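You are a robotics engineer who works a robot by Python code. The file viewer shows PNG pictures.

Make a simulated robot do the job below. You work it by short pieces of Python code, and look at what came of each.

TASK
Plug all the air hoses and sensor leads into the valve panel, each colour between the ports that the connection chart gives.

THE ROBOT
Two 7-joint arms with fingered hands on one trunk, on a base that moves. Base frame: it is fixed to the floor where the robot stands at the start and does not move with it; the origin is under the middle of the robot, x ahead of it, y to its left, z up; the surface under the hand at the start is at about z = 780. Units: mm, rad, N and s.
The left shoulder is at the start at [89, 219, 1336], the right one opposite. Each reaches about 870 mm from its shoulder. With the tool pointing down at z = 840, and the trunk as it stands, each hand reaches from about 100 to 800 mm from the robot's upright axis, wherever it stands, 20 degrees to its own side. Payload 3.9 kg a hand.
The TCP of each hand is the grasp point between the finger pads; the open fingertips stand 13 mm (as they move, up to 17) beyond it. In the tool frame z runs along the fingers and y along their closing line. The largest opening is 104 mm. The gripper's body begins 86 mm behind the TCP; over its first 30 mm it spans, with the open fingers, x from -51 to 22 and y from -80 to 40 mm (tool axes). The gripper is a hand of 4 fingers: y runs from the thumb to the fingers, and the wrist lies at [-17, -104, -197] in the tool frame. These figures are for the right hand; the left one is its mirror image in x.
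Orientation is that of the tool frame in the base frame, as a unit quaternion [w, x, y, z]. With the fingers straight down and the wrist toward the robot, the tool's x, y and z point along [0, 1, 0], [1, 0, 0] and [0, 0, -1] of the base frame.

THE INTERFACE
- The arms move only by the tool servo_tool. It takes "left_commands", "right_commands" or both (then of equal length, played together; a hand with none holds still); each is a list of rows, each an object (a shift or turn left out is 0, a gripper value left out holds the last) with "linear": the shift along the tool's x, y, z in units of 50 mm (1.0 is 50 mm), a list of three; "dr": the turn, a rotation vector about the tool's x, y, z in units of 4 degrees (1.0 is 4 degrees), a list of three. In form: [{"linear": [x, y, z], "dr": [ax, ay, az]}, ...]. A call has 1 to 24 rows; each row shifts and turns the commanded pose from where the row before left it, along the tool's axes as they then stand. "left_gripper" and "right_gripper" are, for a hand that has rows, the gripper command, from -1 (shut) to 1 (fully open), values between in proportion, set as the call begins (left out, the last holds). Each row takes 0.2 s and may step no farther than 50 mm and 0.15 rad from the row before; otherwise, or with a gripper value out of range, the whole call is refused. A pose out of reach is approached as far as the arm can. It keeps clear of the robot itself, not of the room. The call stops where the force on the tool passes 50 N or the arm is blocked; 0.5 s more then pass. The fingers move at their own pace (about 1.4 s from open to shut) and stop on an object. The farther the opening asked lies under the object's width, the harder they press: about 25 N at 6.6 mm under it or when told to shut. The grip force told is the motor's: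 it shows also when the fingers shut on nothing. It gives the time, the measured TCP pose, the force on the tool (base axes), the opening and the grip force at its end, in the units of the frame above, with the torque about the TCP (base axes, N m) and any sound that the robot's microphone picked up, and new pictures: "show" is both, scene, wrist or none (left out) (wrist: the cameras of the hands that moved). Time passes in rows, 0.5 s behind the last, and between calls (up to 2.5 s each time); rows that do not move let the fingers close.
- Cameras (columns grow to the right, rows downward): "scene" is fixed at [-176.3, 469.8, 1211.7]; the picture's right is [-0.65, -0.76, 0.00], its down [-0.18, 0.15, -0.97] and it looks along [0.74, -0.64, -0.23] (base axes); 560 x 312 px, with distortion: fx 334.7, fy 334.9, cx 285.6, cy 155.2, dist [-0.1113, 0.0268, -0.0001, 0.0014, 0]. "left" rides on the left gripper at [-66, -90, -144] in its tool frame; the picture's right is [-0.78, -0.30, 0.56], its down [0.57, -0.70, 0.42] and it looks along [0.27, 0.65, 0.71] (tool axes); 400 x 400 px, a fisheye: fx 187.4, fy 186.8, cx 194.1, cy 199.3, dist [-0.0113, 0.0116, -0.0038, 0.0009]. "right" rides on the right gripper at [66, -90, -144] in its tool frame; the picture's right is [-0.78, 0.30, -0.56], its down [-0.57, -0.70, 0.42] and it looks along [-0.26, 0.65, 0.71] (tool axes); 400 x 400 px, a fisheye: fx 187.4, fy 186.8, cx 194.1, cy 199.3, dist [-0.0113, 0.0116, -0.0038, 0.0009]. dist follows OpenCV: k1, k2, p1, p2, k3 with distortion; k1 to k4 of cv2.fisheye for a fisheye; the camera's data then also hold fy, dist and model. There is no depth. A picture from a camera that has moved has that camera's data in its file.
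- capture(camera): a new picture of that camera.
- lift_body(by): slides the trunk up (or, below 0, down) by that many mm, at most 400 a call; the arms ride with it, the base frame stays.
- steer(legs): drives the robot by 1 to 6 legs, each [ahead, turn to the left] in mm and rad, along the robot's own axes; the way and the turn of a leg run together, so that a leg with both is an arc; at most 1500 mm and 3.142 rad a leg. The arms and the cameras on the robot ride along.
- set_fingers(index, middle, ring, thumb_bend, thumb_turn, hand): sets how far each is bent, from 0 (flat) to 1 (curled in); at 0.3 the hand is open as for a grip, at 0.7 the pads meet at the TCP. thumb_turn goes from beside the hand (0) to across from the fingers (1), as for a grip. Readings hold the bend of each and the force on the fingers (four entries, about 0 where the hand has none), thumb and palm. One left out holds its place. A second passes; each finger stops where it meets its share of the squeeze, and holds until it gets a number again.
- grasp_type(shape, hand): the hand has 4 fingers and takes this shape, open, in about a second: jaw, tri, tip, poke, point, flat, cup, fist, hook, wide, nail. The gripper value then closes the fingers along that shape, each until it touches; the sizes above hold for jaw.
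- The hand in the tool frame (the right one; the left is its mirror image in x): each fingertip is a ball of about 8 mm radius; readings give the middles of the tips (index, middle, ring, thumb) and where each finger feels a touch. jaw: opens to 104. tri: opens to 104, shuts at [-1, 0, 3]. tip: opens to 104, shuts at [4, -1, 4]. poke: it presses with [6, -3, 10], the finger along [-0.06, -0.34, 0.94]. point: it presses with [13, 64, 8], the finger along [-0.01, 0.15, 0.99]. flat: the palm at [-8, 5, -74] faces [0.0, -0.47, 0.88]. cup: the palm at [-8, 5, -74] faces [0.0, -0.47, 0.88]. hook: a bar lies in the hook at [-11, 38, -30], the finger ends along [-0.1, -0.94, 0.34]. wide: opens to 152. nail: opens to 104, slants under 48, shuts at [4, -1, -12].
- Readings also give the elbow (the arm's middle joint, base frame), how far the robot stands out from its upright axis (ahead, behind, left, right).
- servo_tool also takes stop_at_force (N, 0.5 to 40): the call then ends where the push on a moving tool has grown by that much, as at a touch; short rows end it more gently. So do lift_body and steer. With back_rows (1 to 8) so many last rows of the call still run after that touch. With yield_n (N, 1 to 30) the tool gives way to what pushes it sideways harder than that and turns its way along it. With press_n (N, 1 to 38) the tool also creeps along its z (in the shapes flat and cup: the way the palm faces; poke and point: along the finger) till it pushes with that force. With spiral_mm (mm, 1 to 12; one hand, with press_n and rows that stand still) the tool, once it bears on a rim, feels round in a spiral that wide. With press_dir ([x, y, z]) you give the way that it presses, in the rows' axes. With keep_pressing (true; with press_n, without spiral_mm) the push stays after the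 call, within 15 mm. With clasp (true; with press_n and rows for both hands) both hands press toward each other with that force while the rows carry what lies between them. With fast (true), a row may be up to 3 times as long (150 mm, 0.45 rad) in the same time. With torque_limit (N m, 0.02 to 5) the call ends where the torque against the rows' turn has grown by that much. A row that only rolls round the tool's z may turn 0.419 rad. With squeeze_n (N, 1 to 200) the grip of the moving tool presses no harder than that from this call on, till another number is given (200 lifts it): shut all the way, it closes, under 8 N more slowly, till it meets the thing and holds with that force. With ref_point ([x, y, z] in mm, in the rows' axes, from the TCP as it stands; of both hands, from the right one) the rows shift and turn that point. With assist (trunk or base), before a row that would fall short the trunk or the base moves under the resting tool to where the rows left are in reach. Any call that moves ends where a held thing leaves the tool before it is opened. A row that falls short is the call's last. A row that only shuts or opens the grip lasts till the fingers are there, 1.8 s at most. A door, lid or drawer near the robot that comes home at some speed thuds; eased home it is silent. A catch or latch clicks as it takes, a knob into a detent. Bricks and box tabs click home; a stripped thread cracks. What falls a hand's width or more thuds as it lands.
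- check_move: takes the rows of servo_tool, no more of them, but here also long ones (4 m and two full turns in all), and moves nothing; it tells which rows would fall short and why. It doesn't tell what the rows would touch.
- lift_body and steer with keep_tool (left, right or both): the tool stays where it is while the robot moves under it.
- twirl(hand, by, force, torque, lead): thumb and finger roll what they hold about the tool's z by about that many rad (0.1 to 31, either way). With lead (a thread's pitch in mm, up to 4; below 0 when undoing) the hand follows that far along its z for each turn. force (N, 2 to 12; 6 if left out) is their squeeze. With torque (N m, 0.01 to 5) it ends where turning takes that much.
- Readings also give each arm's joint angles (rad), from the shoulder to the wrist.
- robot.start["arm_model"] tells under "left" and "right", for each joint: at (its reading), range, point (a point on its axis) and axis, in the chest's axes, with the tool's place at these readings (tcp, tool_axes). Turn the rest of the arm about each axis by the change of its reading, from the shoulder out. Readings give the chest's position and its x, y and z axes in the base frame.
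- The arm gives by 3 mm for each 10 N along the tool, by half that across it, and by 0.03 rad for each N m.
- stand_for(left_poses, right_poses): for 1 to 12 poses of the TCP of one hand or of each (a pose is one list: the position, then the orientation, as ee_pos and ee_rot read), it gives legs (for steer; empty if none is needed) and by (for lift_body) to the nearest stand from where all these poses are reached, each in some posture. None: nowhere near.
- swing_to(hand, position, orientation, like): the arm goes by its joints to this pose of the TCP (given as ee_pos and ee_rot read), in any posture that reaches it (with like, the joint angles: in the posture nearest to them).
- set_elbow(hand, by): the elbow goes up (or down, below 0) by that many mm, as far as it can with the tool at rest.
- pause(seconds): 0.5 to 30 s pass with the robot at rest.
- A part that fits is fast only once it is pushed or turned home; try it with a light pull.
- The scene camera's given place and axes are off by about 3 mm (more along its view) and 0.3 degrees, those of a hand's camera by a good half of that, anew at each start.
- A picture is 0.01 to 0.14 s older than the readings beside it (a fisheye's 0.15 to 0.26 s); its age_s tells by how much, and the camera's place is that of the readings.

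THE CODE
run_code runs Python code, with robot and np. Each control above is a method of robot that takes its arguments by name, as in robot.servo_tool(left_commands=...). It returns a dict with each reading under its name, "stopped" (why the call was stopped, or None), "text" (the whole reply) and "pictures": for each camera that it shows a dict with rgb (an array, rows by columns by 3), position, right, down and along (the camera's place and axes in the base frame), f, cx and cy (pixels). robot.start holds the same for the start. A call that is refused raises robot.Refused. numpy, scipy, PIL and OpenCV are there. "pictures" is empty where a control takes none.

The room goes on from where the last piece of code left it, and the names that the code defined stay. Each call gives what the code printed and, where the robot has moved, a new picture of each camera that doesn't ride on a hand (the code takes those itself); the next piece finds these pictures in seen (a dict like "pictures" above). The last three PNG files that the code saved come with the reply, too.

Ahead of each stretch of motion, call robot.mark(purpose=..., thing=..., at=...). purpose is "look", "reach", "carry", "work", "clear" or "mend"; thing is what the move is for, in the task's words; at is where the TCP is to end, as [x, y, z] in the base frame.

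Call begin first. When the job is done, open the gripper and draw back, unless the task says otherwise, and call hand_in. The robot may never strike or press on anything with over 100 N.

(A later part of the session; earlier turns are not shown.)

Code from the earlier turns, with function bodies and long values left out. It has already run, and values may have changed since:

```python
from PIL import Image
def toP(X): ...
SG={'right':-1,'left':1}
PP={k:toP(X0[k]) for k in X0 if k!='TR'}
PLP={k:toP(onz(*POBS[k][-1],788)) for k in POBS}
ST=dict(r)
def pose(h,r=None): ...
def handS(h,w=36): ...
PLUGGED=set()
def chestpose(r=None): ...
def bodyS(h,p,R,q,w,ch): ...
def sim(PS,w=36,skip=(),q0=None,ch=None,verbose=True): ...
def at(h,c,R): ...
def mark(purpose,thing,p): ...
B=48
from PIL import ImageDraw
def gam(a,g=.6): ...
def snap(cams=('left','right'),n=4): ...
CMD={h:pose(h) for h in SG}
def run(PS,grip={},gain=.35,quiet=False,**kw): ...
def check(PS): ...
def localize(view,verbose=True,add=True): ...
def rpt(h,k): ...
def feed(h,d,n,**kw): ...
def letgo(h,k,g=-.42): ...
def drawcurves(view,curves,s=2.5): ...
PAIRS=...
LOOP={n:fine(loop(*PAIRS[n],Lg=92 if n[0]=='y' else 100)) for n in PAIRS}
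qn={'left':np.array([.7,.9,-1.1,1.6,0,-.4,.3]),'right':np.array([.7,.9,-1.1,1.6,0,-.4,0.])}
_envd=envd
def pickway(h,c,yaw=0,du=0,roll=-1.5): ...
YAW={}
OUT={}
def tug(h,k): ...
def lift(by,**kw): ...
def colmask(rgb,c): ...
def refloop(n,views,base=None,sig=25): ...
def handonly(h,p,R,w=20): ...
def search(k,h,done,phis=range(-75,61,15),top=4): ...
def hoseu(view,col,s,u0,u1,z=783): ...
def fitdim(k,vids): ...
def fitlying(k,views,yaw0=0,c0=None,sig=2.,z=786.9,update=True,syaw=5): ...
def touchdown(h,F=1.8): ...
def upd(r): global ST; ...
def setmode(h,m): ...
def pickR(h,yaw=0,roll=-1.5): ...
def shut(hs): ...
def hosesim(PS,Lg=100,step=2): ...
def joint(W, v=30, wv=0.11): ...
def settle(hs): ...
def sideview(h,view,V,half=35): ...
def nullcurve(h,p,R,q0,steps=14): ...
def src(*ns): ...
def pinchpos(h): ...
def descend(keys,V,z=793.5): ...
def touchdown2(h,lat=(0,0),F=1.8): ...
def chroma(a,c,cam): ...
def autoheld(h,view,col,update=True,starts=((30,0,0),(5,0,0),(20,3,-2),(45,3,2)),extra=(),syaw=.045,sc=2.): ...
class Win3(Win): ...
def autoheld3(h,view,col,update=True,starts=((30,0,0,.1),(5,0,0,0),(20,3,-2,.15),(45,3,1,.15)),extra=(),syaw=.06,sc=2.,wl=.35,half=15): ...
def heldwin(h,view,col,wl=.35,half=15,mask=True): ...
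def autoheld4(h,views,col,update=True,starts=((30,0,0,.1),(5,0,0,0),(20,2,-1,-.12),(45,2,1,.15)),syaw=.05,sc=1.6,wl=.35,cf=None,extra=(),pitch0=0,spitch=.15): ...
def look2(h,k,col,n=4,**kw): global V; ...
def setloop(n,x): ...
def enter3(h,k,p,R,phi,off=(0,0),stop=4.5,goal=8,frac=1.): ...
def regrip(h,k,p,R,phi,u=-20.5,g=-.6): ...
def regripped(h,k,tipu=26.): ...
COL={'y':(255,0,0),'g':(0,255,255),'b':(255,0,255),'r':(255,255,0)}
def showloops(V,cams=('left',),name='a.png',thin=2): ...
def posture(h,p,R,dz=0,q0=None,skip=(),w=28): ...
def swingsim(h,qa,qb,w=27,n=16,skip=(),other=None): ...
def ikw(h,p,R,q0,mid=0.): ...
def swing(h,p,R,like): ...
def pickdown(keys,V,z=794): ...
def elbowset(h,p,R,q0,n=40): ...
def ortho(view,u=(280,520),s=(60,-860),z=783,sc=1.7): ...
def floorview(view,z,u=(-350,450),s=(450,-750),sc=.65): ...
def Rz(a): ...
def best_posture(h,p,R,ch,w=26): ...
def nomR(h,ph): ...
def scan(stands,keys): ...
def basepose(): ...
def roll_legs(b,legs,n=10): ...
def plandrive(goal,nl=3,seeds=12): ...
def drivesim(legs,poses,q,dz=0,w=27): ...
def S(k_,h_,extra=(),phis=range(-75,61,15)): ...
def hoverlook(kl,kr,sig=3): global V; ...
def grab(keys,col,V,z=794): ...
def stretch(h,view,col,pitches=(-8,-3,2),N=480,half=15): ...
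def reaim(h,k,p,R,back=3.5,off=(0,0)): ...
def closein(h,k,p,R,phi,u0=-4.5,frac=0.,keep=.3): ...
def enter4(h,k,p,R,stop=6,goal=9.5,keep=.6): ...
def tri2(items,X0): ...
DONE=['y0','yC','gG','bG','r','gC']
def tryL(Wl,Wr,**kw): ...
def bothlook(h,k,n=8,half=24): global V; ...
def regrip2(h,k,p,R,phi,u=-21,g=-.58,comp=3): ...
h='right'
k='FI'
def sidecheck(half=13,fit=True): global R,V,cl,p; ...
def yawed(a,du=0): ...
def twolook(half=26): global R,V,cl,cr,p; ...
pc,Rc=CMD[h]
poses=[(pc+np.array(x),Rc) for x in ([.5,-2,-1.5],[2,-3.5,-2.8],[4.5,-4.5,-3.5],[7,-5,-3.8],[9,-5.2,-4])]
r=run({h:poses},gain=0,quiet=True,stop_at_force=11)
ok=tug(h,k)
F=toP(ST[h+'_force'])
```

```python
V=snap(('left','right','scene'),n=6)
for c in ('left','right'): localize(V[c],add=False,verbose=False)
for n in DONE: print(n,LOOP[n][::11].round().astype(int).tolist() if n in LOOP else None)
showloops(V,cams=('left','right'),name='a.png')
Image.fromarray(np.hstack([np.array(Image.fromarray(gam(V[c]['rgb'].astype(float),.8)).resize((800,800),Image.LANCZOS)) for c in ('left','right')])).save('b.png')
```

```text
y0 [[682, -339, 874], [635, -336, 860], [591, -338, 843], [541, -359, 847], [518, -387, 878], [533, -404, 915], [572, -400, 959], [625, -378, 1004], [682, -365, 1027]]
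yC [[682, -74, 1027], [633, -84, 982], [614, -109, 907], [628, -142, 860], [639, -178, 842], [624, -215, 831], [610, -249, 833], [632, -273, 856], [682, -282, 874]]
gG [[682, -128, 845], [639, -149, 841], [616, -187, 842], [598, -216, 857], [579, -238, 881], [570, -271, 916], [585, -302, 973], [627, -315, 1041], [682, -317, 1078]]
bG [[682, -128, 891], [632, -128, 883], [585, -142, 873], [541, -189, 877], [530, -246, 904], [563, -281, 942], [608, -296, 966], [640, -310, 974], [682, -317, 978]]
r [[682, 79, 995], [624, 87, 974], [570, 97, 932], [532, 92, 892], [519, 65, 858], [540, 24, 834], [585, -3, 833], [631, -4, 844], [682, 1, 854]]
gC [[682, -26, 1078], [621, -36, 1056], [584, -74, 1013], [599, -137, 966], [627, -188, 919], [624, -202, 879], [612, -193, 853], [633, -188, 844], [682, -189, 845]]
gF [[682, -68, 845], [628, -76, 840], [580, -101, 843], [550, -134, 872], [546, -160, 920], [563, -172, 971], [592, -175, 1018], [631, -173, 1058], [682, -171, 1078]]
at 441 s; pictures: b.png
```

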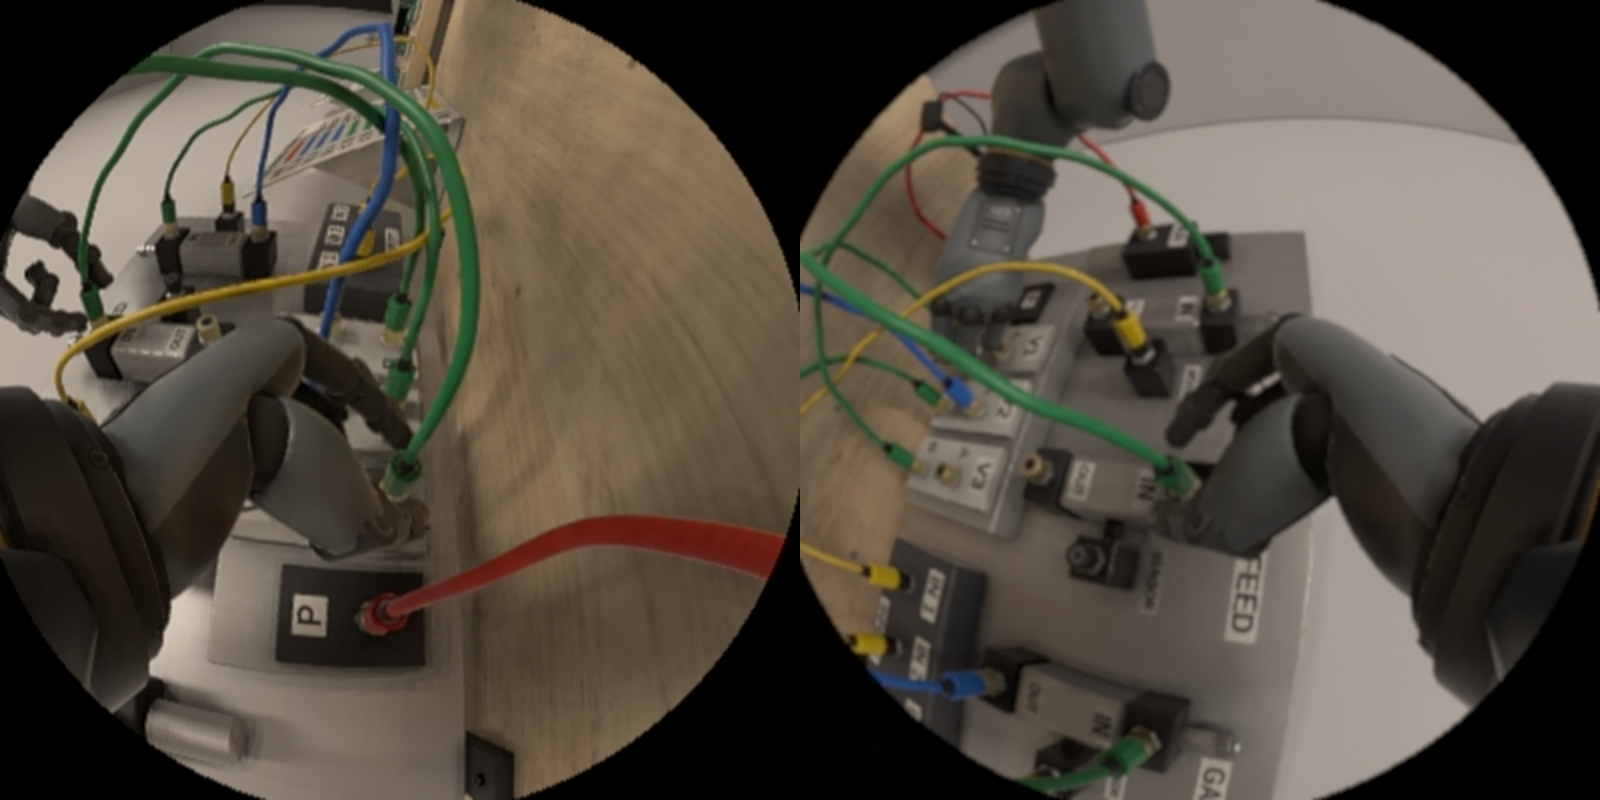

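```python
vs=[V['left'],V['right'],V['scene']]
old={n:LOOP[n].copy() for n in DONE}
refloop('gF',vs,base=LOOP['gF']);refloop('gC',vs,base=LOOP['gC'],sig=20)
C=[(LOOP[n][::2],COL[n[0]]) for n in DONE]
a=np.array(drawcurves(V['scene'],C,4))[280:960,380:1300];b=[np.array(drawcurves(V[c],C,2)) for c in ('left','right')]
Image.fromarray(np.hstack(b)).save('c.png');Image.fromarray(a).save('d.png')
```

```text
gF [-6. 18. -2. 14. 15.  9. -1. -1.  1.] [[682, -68, 845], [631, -70, 842], [587, -82, 849], [554, -108, 876], [542, -140, 917], [550, -166, 963], [579, -177, 1011], [626, -175, 1055], [682, -171, 1078]]
gC [-47.  34. -34. -16. -15. -20.   4.  -3.   8.] [[682, -26, 1078], [611, -36, 1048], [551, -69, 987], [546, -117, 921], [575, -152, 877], [592, -162, 861], [602, -167, 854], [632, -180, 847], [682, -189, 845]]
at 441 s; pictures: c.png, d.png
```

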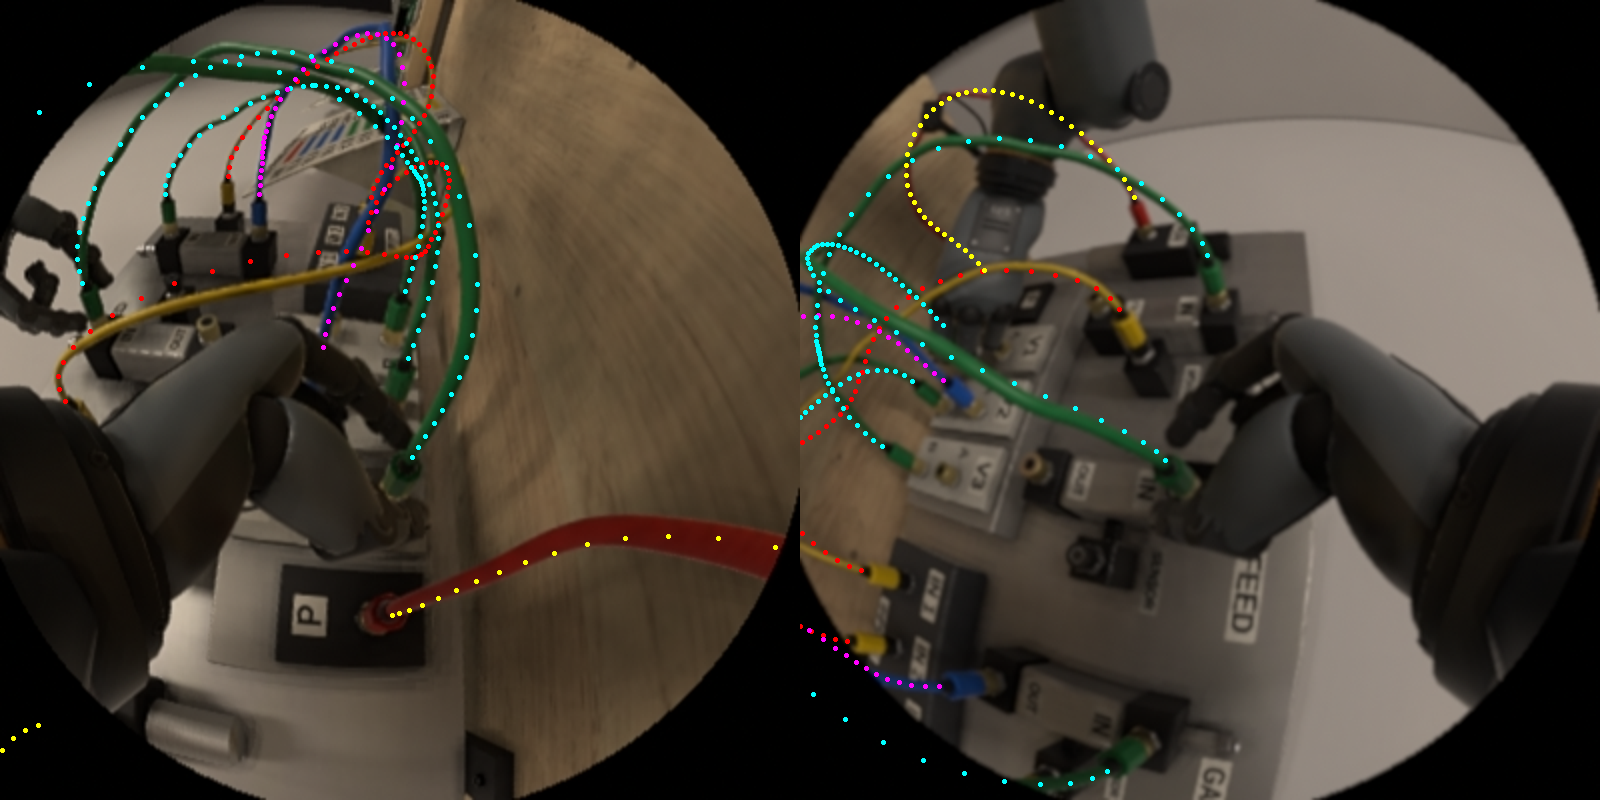

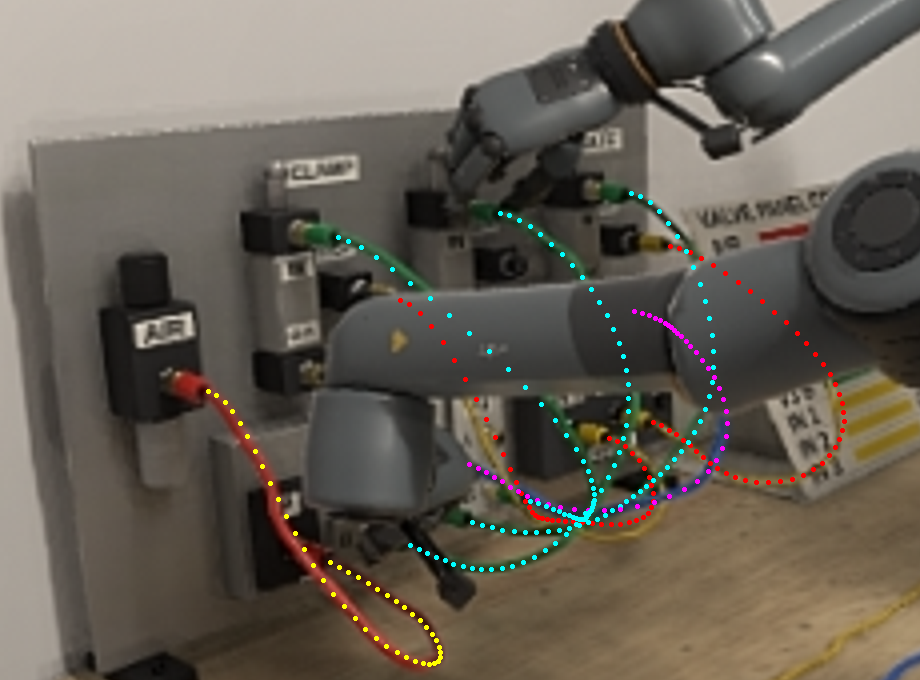

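```python
for n in ('yC','bG','gG'): refloop(n,vs,base=LOOP[n],sig=12)
import time;t0=time.time()
for k_,h_ in [('V1A','left'),('FO','left'),('FO','right'),('CO','left'),('V3A','left'),('V3A','right'),('FS','left'),('FS','right'),('IN3','right')]:
    search(k_,h_,DONE,phis=range(-90,61,15),top=3)
print(time.time()-t0)
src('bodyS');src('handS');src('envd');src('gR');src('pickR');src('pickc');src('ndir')
```

```text
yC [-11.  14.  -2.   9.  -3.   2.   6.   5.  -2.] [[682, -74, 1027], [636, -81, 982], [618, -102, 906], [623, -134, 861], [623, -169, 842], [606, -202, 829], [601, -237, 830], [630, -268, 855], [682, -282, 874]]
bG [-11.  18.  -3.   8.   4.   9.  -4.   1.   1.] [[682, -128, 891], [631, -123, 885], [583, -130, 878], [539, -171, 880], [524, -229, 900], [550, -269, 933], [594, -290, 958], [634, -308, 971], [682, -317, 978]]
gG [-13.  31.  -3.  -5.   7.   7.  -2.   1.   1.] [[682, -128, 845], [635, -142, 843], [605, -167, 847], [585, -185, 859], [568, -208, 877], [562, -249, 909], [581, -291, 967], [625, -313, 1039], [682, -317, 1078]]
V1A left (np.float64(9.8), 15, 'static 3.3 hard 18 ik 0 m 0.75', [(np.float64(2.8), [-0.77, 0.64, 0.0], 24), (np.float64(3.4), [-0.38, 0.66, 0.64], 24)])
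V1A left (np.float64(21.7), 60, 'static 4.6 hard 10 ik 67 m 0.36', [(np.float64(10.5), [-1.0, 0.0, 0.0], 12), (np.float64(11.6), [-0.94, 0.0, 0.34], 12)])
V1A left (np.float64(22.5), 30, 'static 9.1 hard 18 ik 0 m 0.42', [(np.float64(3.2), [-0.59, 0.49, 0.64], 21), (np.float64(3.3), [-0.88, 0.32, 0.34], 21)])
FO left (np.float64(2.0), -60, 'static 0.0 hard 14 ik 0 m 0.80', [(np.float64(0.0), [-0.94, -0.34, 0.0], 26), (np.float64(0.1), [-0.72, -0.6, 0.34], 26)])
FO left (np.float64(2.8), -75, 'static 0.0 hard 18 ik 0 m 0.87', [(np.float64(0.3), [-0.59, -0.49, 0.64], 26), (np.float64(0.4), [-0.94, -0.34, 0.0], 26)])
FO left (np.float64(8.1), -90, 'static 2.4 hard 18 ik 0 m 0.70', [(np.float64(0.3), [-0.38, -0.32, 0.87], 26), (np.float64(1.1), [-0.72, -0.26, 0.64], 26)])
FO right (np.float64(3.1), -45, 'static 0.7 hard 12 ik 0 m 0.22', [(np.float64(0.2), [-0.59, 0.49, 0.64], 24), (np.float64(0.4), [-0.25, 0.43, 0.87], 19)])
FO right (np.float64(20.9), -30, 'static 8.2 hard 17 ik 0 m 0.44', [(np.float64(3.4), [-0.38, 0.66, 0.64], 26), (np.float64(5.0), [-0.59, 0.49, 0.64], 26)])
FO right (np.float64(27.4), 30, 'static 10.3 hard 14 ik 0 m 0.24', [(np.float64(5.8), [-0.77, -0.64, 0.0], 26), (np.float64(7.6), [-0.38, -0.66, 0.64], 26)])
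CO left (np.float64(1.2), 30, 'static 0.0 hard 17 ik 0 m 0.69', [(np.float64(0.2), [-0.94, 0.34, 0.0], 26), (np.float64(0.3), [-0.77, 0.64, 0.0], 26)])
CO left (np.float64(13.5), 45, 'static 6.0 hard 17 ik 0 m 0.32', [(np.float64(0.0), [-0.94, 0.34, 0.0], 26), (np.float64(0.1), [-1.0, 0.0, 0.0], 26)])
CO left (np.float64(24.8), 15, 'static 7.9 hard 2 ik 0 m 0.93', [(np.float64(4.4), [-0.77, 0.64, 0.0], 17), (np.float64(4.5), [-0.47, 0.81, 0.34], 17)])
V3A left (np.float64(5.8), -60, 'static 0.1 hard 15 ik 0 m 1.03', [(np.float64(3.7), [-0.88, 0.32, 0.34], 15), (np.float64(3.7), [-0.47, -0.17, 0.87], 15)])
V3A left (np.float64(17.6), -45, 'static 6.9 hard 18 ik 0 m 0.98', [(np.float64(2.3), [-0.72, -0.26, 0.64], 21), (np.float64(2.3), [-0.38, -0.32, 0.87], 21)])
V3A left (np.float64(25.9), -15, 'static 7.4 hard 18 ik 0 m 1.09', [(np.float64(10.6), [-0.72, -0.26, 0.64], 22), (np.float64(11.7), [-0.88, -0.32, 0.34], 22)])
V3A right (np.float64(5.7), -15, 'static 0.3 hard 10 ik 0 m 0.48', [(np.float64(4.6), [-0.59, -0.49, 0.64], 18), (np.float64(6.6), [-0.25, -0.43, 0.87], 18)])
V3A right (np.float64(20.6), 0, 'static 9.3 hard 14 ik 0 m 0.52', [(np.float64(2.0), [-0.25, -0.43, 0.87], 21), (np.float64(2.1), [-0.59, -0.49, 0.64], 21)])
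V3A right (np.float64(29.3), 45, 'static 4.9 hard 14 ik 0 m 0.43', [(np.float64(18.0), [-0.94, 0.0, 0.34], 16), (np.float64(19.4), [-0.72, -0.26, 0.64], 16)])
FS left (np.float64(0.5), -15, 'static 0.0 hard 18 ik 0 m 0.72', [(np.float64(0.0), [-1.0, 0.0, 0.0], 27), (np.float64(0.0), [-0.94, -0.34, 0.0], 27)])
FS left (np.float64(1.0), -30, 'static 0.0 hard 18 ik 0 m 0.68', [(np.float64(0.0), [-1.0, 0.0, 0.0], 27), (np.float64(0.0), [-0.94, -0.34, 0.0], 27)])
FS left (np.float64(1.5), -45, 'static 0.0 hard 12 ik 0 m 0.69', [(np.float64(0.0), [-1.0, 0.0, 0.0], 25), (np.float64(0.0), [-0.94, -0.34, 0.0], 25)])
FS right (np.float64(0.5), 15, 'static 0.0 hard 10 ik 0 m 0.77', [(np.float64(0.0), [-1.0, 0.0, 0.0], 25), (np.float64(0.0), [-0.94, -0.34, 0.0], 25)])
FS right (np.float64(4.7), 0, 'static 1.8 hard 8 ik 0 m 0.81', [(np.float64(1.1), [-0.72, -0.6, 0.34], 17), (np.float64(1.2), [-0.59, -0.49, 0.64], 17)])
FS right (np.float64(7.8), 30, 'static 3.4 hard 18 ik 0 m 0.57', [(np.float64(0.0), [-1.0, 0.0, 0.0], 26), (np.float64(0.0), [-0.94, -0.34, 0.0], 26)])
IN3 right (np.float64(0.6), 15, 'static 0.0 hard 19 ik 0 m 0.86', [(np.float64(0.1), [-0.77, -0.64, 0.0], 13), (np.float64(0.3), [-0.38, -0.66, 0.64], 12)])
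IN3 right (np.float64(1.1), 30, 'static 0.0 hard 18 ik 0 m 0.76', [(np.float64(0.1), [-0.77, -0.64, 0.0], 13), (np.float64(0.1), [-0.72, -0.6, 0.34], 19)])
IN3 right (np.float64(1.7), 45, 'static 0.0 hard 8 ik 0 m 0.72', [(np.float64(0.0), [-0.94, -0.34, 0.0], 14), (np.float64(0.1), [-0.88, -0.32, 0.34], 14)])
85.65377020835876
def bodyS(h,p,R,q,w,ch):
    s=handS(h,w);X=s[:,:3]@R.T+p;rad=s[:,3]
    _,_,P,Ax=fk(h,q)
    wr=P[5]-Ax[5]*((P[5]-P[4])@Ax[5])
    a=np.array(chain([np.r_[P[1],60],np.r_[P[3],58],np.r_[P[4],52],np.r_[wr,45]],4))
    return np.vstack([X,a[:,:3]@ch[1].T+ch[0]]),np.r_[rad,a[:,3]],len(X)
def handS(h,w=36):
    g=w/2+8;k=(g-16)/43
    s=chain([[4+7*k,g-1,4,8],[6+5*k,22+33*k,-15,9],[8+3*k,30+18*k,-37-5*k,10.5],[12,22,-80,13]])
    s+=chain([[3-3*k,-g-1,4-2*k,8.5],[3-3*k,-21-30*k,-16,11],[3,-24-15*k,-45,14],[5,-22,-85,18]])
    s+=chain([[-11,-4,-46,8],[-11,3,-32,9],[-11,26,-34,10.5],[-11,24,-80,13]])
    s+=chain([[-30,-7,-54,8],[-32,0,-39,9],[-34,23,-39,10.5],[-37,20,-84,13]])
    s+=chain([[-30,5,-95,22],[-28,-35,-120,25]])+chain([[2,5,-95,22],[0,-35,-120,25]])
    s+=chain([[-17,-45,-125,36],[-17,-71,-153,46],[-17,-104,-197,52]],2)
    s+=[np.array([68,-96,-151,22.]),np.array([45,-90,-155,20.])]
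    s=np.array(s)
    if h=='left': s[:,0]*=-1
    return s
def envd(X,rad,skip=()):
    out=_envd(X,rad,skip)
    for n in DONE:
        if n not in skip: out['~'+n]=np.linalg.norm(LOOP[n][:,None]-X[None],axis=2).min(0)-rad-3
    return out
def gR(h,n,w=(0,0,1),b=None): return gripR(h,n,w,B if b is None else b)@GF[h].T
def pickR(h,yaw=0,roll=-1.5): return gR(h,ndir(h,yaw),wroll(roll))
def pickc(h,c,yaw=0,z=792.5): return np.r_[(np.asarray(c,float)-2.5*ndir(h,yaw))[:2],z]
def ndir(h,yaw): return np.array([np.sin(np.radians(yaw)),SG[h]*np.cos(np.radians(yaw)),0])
at 441 s; pictures: none, as the robot has not moved
```

```python
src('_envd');print(PLUGGED,B,qn)
def clr(h_,k_,ph,done,plug=(),dz=0,du=-14,ch=None):
    R_=nomR(h_,ph);p_,_=at(h_,PP[k_]+[du,0,0],R_);c_=ch or chestpose();c_=(c_[0]+[0,0,dz],c_[1])
    sc,mg,dc,q=best_posture(h_,p_,R_,c_)
    X,rad,nh=bodyS(h_,p_,R_,q,24,c_)
    added=[x for x in plug if x not in PLUGGED]
    for x in added: PLUGGED.add(x)
    try: D=_envd(X[:nh],rad[:nh],(k_,))
    finally:
        for x in added: PLUGGED.discard(x)
    hard=min((round(v.min()),kk) for kk,v in D.items())
    soft=[]
    for n in done:
        d=np.linalg.norm(LOOP[n][:,None]-X[None,:nh],axis=2)-rad[None,:nh]-3;i,j=np.unravel_index(d.argmin(),d.shape)
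        if d.min()<6: soft.append((n,round(d.min()),'at%d'%(min(i,len(d)-1-i)*440/(len(d)-1)),'part%d'%j))
    print(k_,h_,ph,'m %.2f chest %d'%(mg,min(dc,99)),hard,soft)
print({n:LOOP[n][::11].round().astype(int).tolist() for n in ('bF','bC','yF')})
print('A: bF first')
for ph in (0,8,15,23,30): clr('left','V1A',ph,DONE)
for ph in (-60,-52,-45,-37,-30,30,37,45,60,75): clr('right','FO',ph,DONE)
for ph in (15,23,30,37,45,52,60,75): clr('right','V3A',ph,DONE+['bF'],('V1A','FO'))
for ph in (23,30,37): clr('left','CO',ph,DONE+['bF'],('V1A','FO'))
print('B: bC first')
for ph in (-23,-15,-8,0): clr('right','V3A',ph,DONE)
for ph in (-30,-15,-8,0,30,37,45,52,60,75): clr('left','V1A',ph,DONE+['bC'],('CO','V3A'))
for ph in (-52,-45,-37): clr('right','FO',ph,DONE+['bC'],('CO','V3A'))
print(len(handS('left')))
```

```text
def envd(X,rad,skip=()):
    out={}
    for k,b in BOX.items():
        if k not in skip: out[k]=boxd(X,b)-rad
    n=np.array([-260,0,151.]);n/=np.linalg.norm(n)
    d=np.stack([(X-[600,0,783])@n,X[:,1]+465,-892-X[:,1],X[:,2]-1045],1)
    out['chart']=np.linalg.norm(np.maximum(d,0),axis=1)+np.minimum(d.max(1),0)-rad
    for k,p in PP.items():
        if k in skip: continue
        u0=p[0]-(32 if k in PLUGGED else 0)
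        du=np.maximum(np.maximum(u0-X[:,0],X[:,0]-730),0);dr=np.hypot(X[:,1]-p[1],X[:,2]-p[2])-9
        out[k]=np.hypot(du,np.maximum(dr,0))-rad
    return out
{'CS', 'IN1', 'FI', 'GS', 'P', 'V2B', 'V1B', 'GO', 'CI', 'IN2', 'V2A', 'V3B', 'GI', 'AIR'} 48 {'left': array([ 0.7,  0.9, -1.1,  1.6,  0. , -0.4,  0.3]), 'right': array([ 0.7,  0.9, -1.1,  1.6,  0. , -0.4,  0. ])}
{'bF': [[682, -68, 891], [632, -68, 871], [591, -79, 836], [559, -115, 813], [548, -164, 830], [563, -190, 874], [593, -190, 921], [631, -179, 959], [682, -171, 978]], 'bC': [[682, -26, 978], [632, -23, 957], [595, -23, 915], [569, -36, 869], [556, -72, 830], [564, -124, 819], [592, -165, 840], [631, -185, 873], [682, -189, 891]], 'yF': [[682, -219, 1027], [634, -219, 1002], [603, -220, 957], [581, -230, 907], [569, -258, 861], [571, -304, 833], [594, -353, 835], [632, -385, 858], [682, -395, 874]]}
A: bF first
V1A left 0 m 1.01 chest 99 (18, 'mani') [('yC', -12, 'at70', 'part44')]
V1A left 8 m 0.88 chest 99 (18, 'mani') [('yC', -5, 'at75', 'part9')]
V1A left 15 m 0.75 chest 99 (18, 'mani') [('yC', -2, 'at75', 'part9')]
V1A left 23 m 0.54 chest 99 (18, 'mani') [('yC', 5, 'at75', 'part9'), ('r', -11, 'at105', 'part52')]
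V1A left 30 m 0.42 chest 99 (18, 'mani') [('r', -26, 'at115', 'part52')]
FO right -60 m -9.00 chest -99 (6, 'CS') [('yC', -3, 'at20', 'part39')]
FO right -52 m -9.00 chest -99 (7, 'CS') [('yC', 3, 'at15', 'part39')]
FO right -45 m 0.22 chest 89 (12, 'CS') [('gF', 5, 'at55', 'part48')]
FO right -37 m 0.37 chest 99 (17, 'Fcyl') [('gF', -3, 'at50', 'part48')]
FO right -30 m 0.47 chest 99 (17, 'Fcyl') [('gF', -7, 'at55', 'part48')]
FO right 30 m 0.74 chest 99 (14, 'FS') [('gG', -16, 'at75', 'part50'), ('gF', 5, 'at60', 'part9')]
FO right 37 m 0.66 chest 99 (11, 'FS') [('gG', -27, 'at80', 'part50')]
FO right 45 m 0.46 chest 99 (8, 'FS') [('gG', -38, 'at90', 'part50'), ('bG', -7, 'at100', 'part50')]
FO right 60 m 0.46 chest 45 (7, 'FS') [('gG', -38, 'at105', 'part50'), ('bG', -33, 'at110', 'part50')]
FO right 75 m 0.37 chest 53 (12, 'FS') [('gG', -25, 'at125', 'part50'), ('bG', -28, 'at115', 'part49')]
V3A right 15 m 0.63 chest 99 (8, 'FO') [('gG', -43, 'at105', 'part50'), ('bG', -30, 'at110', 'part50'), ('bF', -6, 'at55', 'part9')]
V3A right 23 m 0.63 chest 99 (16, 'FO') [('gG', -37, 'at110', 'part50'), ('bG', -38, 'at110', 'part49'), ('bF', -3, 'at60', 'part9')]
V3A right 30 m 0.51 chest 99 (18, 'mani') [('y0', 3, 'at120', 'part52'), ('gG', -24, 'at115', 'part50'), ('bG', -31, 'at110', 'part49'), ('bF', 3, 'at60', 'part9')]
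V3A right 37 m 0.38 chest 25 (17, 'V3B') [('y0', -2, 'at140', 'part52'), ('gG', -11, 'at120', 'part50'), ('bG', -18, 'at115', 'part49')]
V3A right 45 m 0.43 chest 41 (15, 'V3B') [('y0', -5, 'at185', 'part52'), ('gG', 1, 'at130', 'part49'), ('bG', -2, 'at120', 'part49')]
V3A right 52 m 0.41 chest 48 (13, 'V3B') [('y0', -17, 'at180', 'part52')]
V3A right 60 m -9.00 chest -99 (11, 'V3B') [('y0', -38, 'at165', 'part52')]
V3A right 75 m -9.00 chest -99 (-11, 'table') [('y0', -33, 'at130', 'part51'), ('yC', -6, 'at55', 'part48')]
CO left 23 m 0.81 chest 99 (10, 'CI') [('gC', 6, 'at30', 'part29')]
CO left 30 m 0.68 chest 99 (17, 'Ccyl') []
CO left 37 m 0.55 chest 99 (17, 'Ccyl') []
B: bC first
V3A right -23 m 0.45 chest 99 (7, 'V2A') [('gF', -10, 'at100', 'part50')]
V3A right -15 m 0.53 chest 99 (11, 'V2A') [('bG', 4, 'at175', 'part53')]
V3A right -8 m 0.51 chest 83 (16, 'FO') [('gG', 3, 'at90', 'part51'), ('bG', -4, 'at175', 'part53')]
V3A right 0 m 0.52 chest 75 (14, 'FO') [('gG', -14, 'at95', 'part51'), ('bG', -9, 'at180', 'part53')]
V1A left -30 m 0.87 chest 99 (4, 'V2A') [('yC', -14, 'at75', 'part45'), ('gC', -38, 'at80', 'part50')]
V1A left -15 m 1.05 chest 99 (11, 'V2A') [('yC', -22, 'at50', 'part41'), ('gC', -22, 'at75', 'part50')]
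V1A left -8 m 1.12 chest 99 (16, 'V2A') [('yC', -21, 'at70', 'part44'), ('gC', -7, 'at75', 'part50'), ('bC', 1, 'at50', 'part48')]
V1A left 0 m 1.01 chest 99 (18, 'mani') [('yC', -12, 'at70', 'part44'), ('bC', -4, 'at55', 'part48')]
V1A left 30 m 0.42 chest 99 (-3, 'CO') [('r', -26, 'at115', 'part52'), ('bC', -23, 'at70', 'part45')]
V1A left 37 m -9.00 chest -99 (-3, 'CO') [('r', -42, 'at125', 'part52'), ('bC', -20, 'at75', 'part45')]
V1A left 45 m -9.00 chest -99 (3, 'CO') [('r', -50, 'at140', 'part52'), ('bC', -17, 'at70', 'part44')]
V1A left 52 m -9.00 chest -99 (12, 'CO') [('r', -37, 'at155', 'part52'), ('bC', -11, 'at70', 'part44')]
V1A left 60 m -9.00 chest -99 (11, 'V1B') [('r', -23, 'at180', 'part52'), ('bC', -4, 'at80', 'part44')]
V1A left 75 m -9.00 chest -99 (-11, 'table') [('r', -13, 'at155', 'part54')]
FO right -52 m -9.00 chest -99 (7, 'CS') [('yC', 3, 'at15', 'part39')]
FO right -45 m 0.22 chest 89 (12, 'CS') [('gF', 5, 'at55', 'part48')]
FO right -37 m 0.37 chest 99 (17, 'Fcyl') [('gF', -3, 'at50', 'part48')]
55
at 441 s; pictures: none, as the robot has not moved
```

```python
PC={'y':(200,170,0),'g':(0,150,60),'b':(30,80,230),'r':(220,30,30)}
def views3(hands,loops,name='a.png',extra=(),sc=1.45):
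    # front (s,z), side (u,z), top (s,u)
    W_=int(560*sc);H=int(420*sc);im=Image.new('RGB',(W_*2,H*2),'white');d=ImageDraw.Draw(im,'RGBA')
    fs=[lambda X:((120-X[1])*sc,(1190-X[2])*sc),lambda X:(W_+(X[0]-220)*sc,(1190-X[2])*sc),lambda X:((120-X[1])*sc,H+(750-X[0])*sc)]
    for f_ in fs:
        for k_,q_ in PP.items():
            x,y=f_(q_);d.ellipse([x-6,y-6,x+6,y+6],outline='black');d.text((x+7,y-12),k_,fill='black')
        for h_,p_,R_ in hands:
            s=handS(h_,20);X=s[:,:3]@R_.T+p_
            for j,(x_,r_) in enumerate(zip(X,s[:,3])):
                x,y=f_(x_);r_*=sc;d.ellipse([x-r_,y-r_,x+r_,y+r_],fill=((255,120,0,70) if j>=53 else (90,90,90,35) if h_=='left' else (160,60,160,35)))
        for n in loops:
            L=np.vstack([PP[PAIRS[n][0]],LOOP[n],PP[PAIRS[n][1]]]);d.line([f_(x) for x in L],fill=PC[n[0]],width=3);x,y=f_(L[len(L)//3]);d.text((x+4,y),n,fill=PC[n[0]])
        for L in extra: d.line([f_(x) for x in L],fill=(0,200,255),width=3)
    im.save(name)
def hp(h_,k_,ph,du=-14): R_=nomR(h_,ph);return (h_,at(h_,PP[k_]+[du,0,0],R_)[0],R_)
s=handS('left',20);_,p_,R_=hp('left','V1A',0);print((s[44:,:3]@R_.T+p_).round(),s[44:,3])
views3([hp('left','V1A',0),hp('right','FO',-45)],DONE+['bC'],'a.png')
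views3([hp('left','CO',30),hp('right','V3A',-15)],DONE,'b.png')
```

```text
[[ 628.  -72.  960.]
 [ 620.  -59.  963.]
 [ 612.  -46.  967.]
 [ 605.  -32.  971.]
 [ 610.  -19.  984.]
 [ 598.   -6.  991.]
 [ 586.    7.  998.]
 [ 567.   23. 1010.]
 [ 548.   40. 1021.]
 [ 528.   11.  931.]
 [ 541.   11.  951.]] [22. 23. 24. 25. 36. 41. 46. 49. 52. 22. 20.]
at 441 s; pictures: a.png, b.png
```

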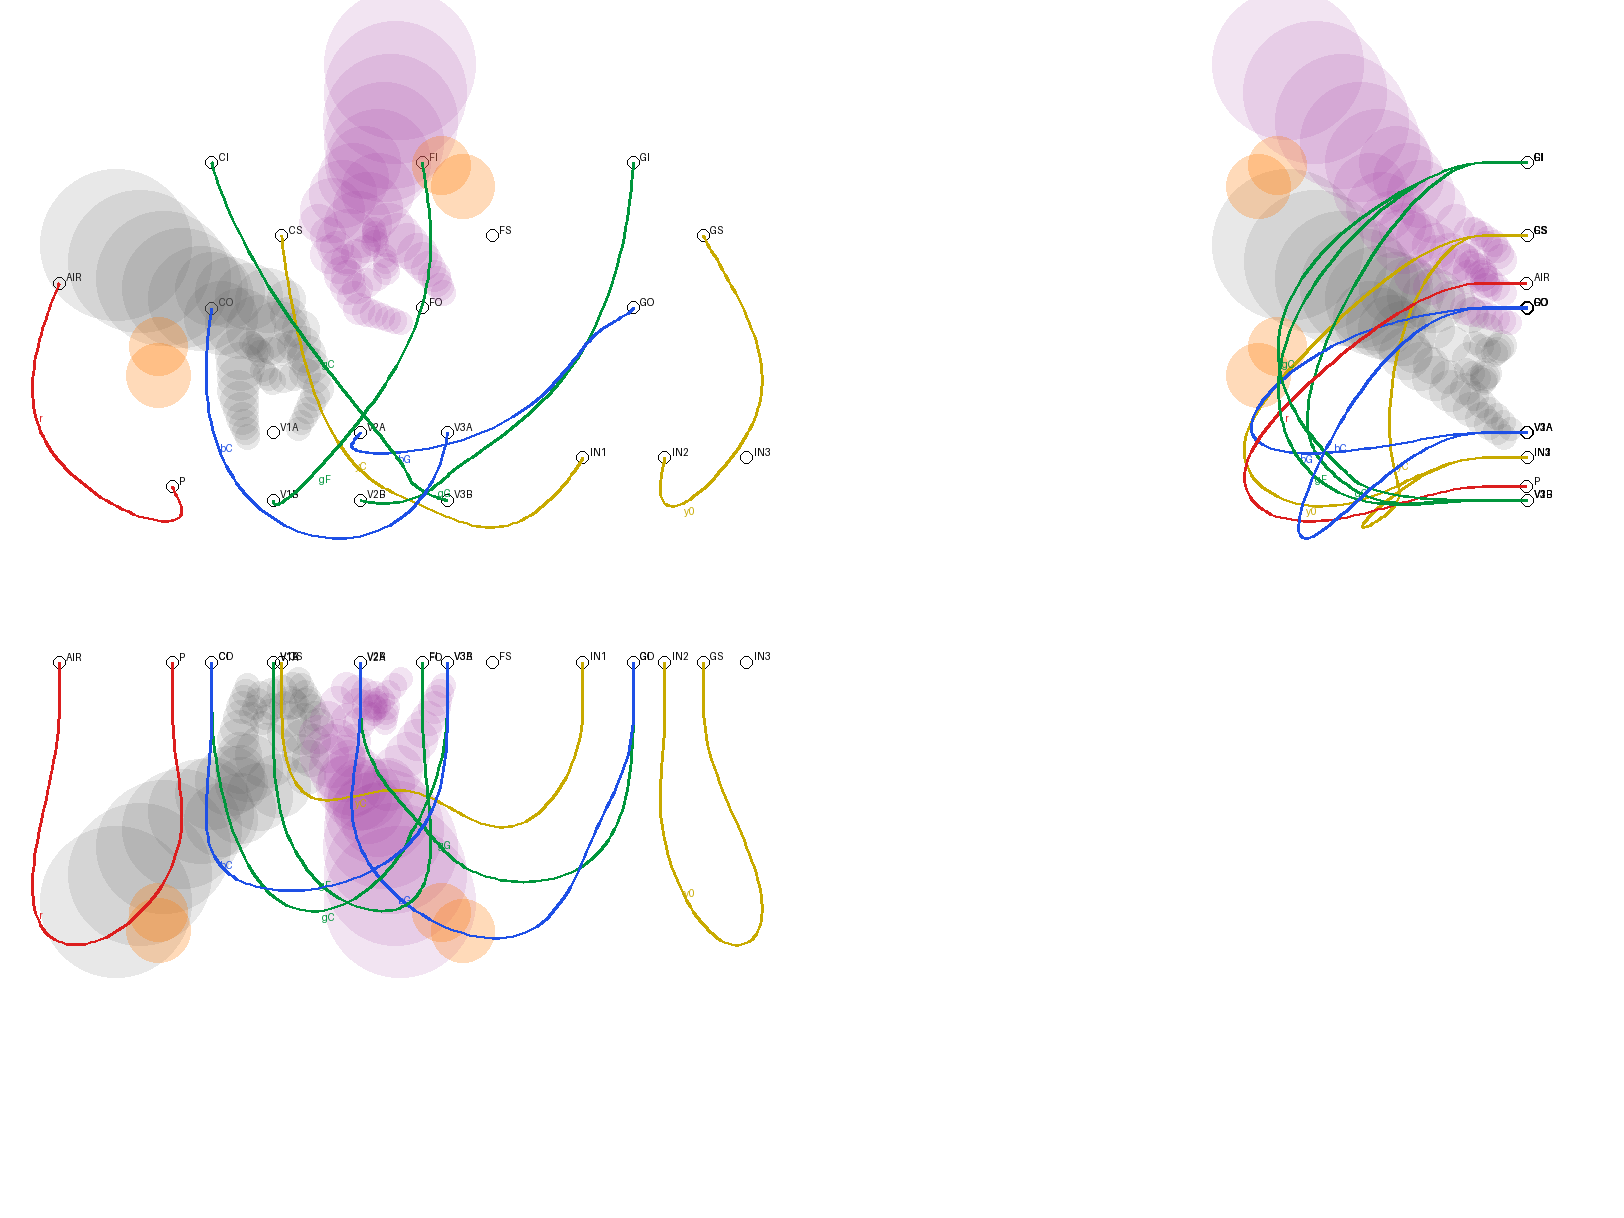

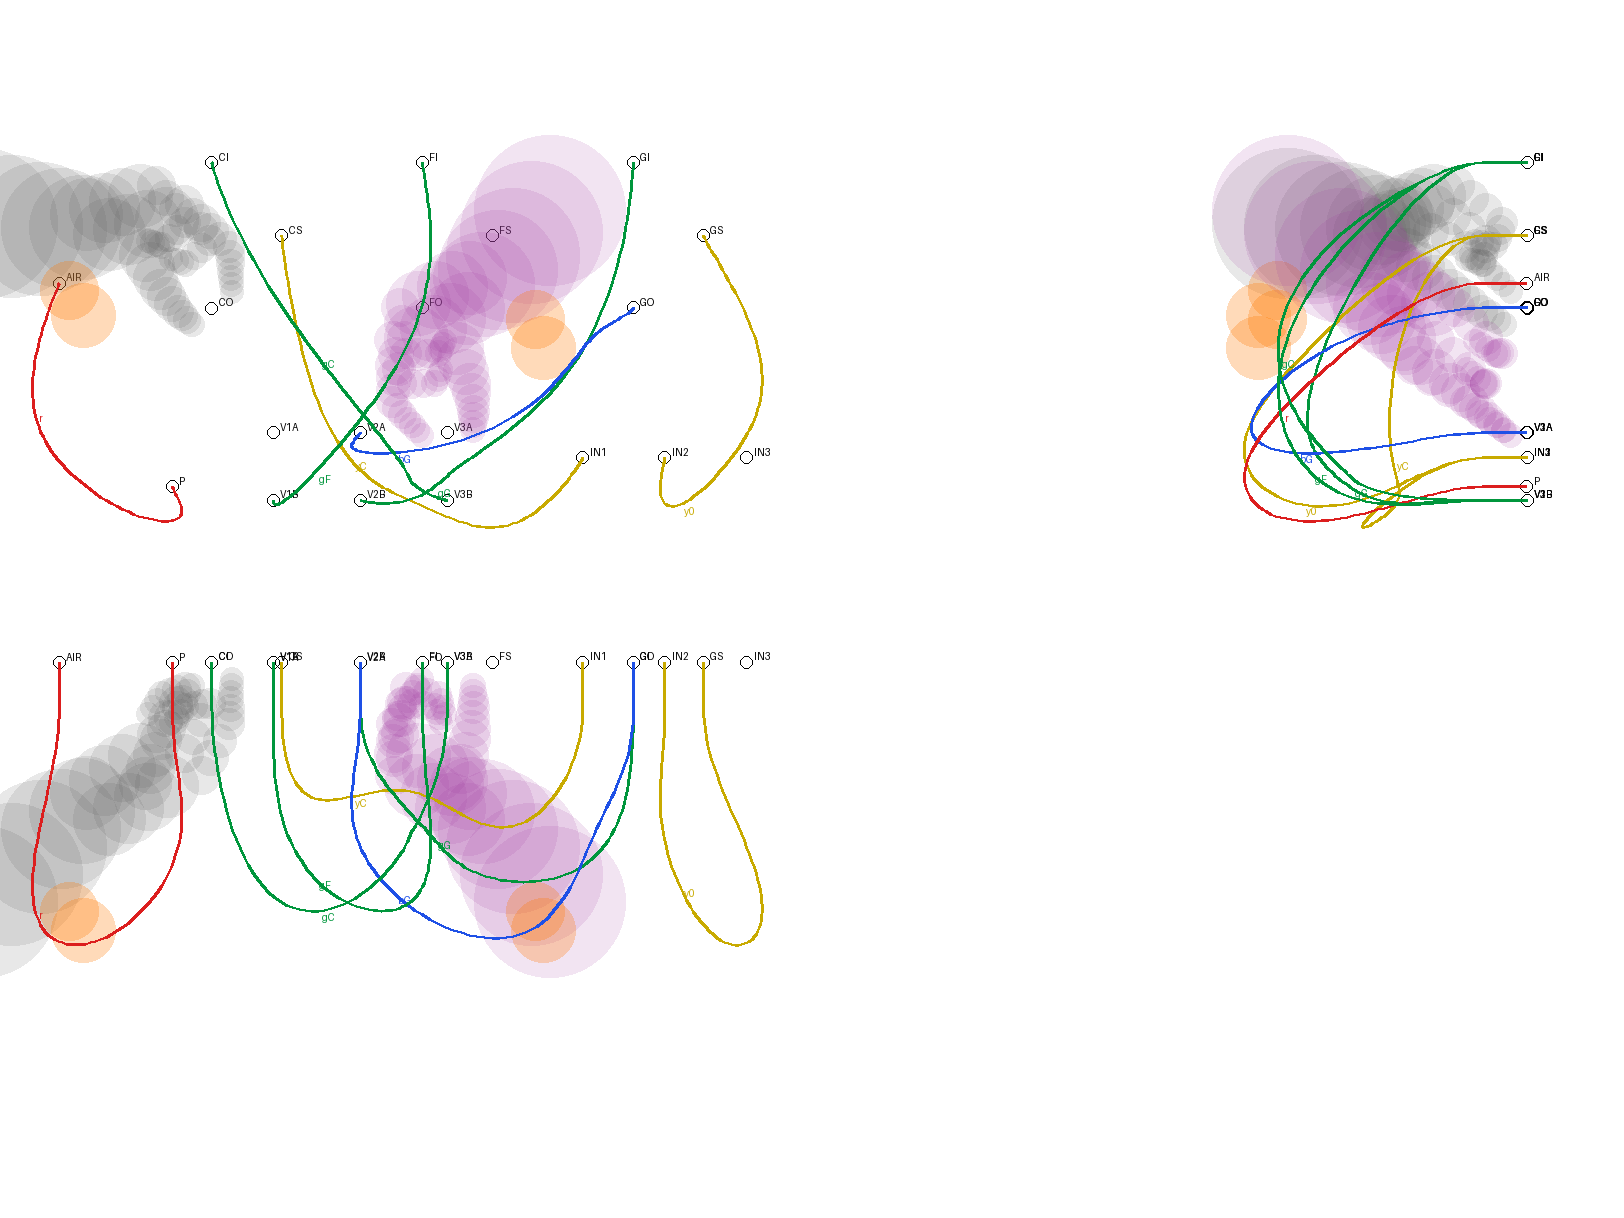

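```python
def yR(h_,ph,yaw): return Rz(SG[h_]*yaw)@nomR(h_,ph)
for hh in SG: CMD[hh]=pose(hh)
Wl=[at('left',(684,-65,860),CMD['left'][1]),at('left',(625,-52,884),nomR('left',8)),at('left',(525,-28,922),yR('left',8,6)),at('left',(440,-85,915),yR('left',4,42)),at('left',(360,-195,868),yR('left',0,76))]+pickway('left',PLP['B3L'],YAW['B3L'])
Wr=[at('right',(686,-174,1095),CMD['right'][1]),at('right',(630,-200,1120),nomR('right',-5)),at('right',(530,-310,1100),yR('right',-3,12)),at('right',(440,-490,1010),yR('right',0,45)),at('right',(365,-650,895),yR('right',0,78))]+pickway('right',PLP['B3R'],YAW['B3R'])
PS=joint({'left':Wl,'right':Wr},v=40,wv=.115);q=sim(PS,w=24,skip=('V1B','FI'));check(PS)
```

```text
left n 22 ikerr 275 margin (np.float64(0.0), 15, 2) q [-1.01 -0.4  -0.67  1.94  1.22  0.78 -2.48] [('chest', (-104.2, 17, 62)), ('~yC', (0.1, 1, 7)), ('~gC', (5.3, 3, 29)), ('table', (6.0, 21, 10))]
right n 22 ikerr 46 margin (np.float64(0.0), 11, 4) q [-0.06  0.99 -1.41  1.98 -0.58 -1.91  1.58] [('chest', (-9.9, 14, 67)), ('table', (6.0, 21, 10)), ('~gF', (12.1, 0, 10)), ('Fcyl', (23.0, 0, 0))]
arm-arm (48, 20)
check: every row is in reach
at 441 s; pictures: scene
```

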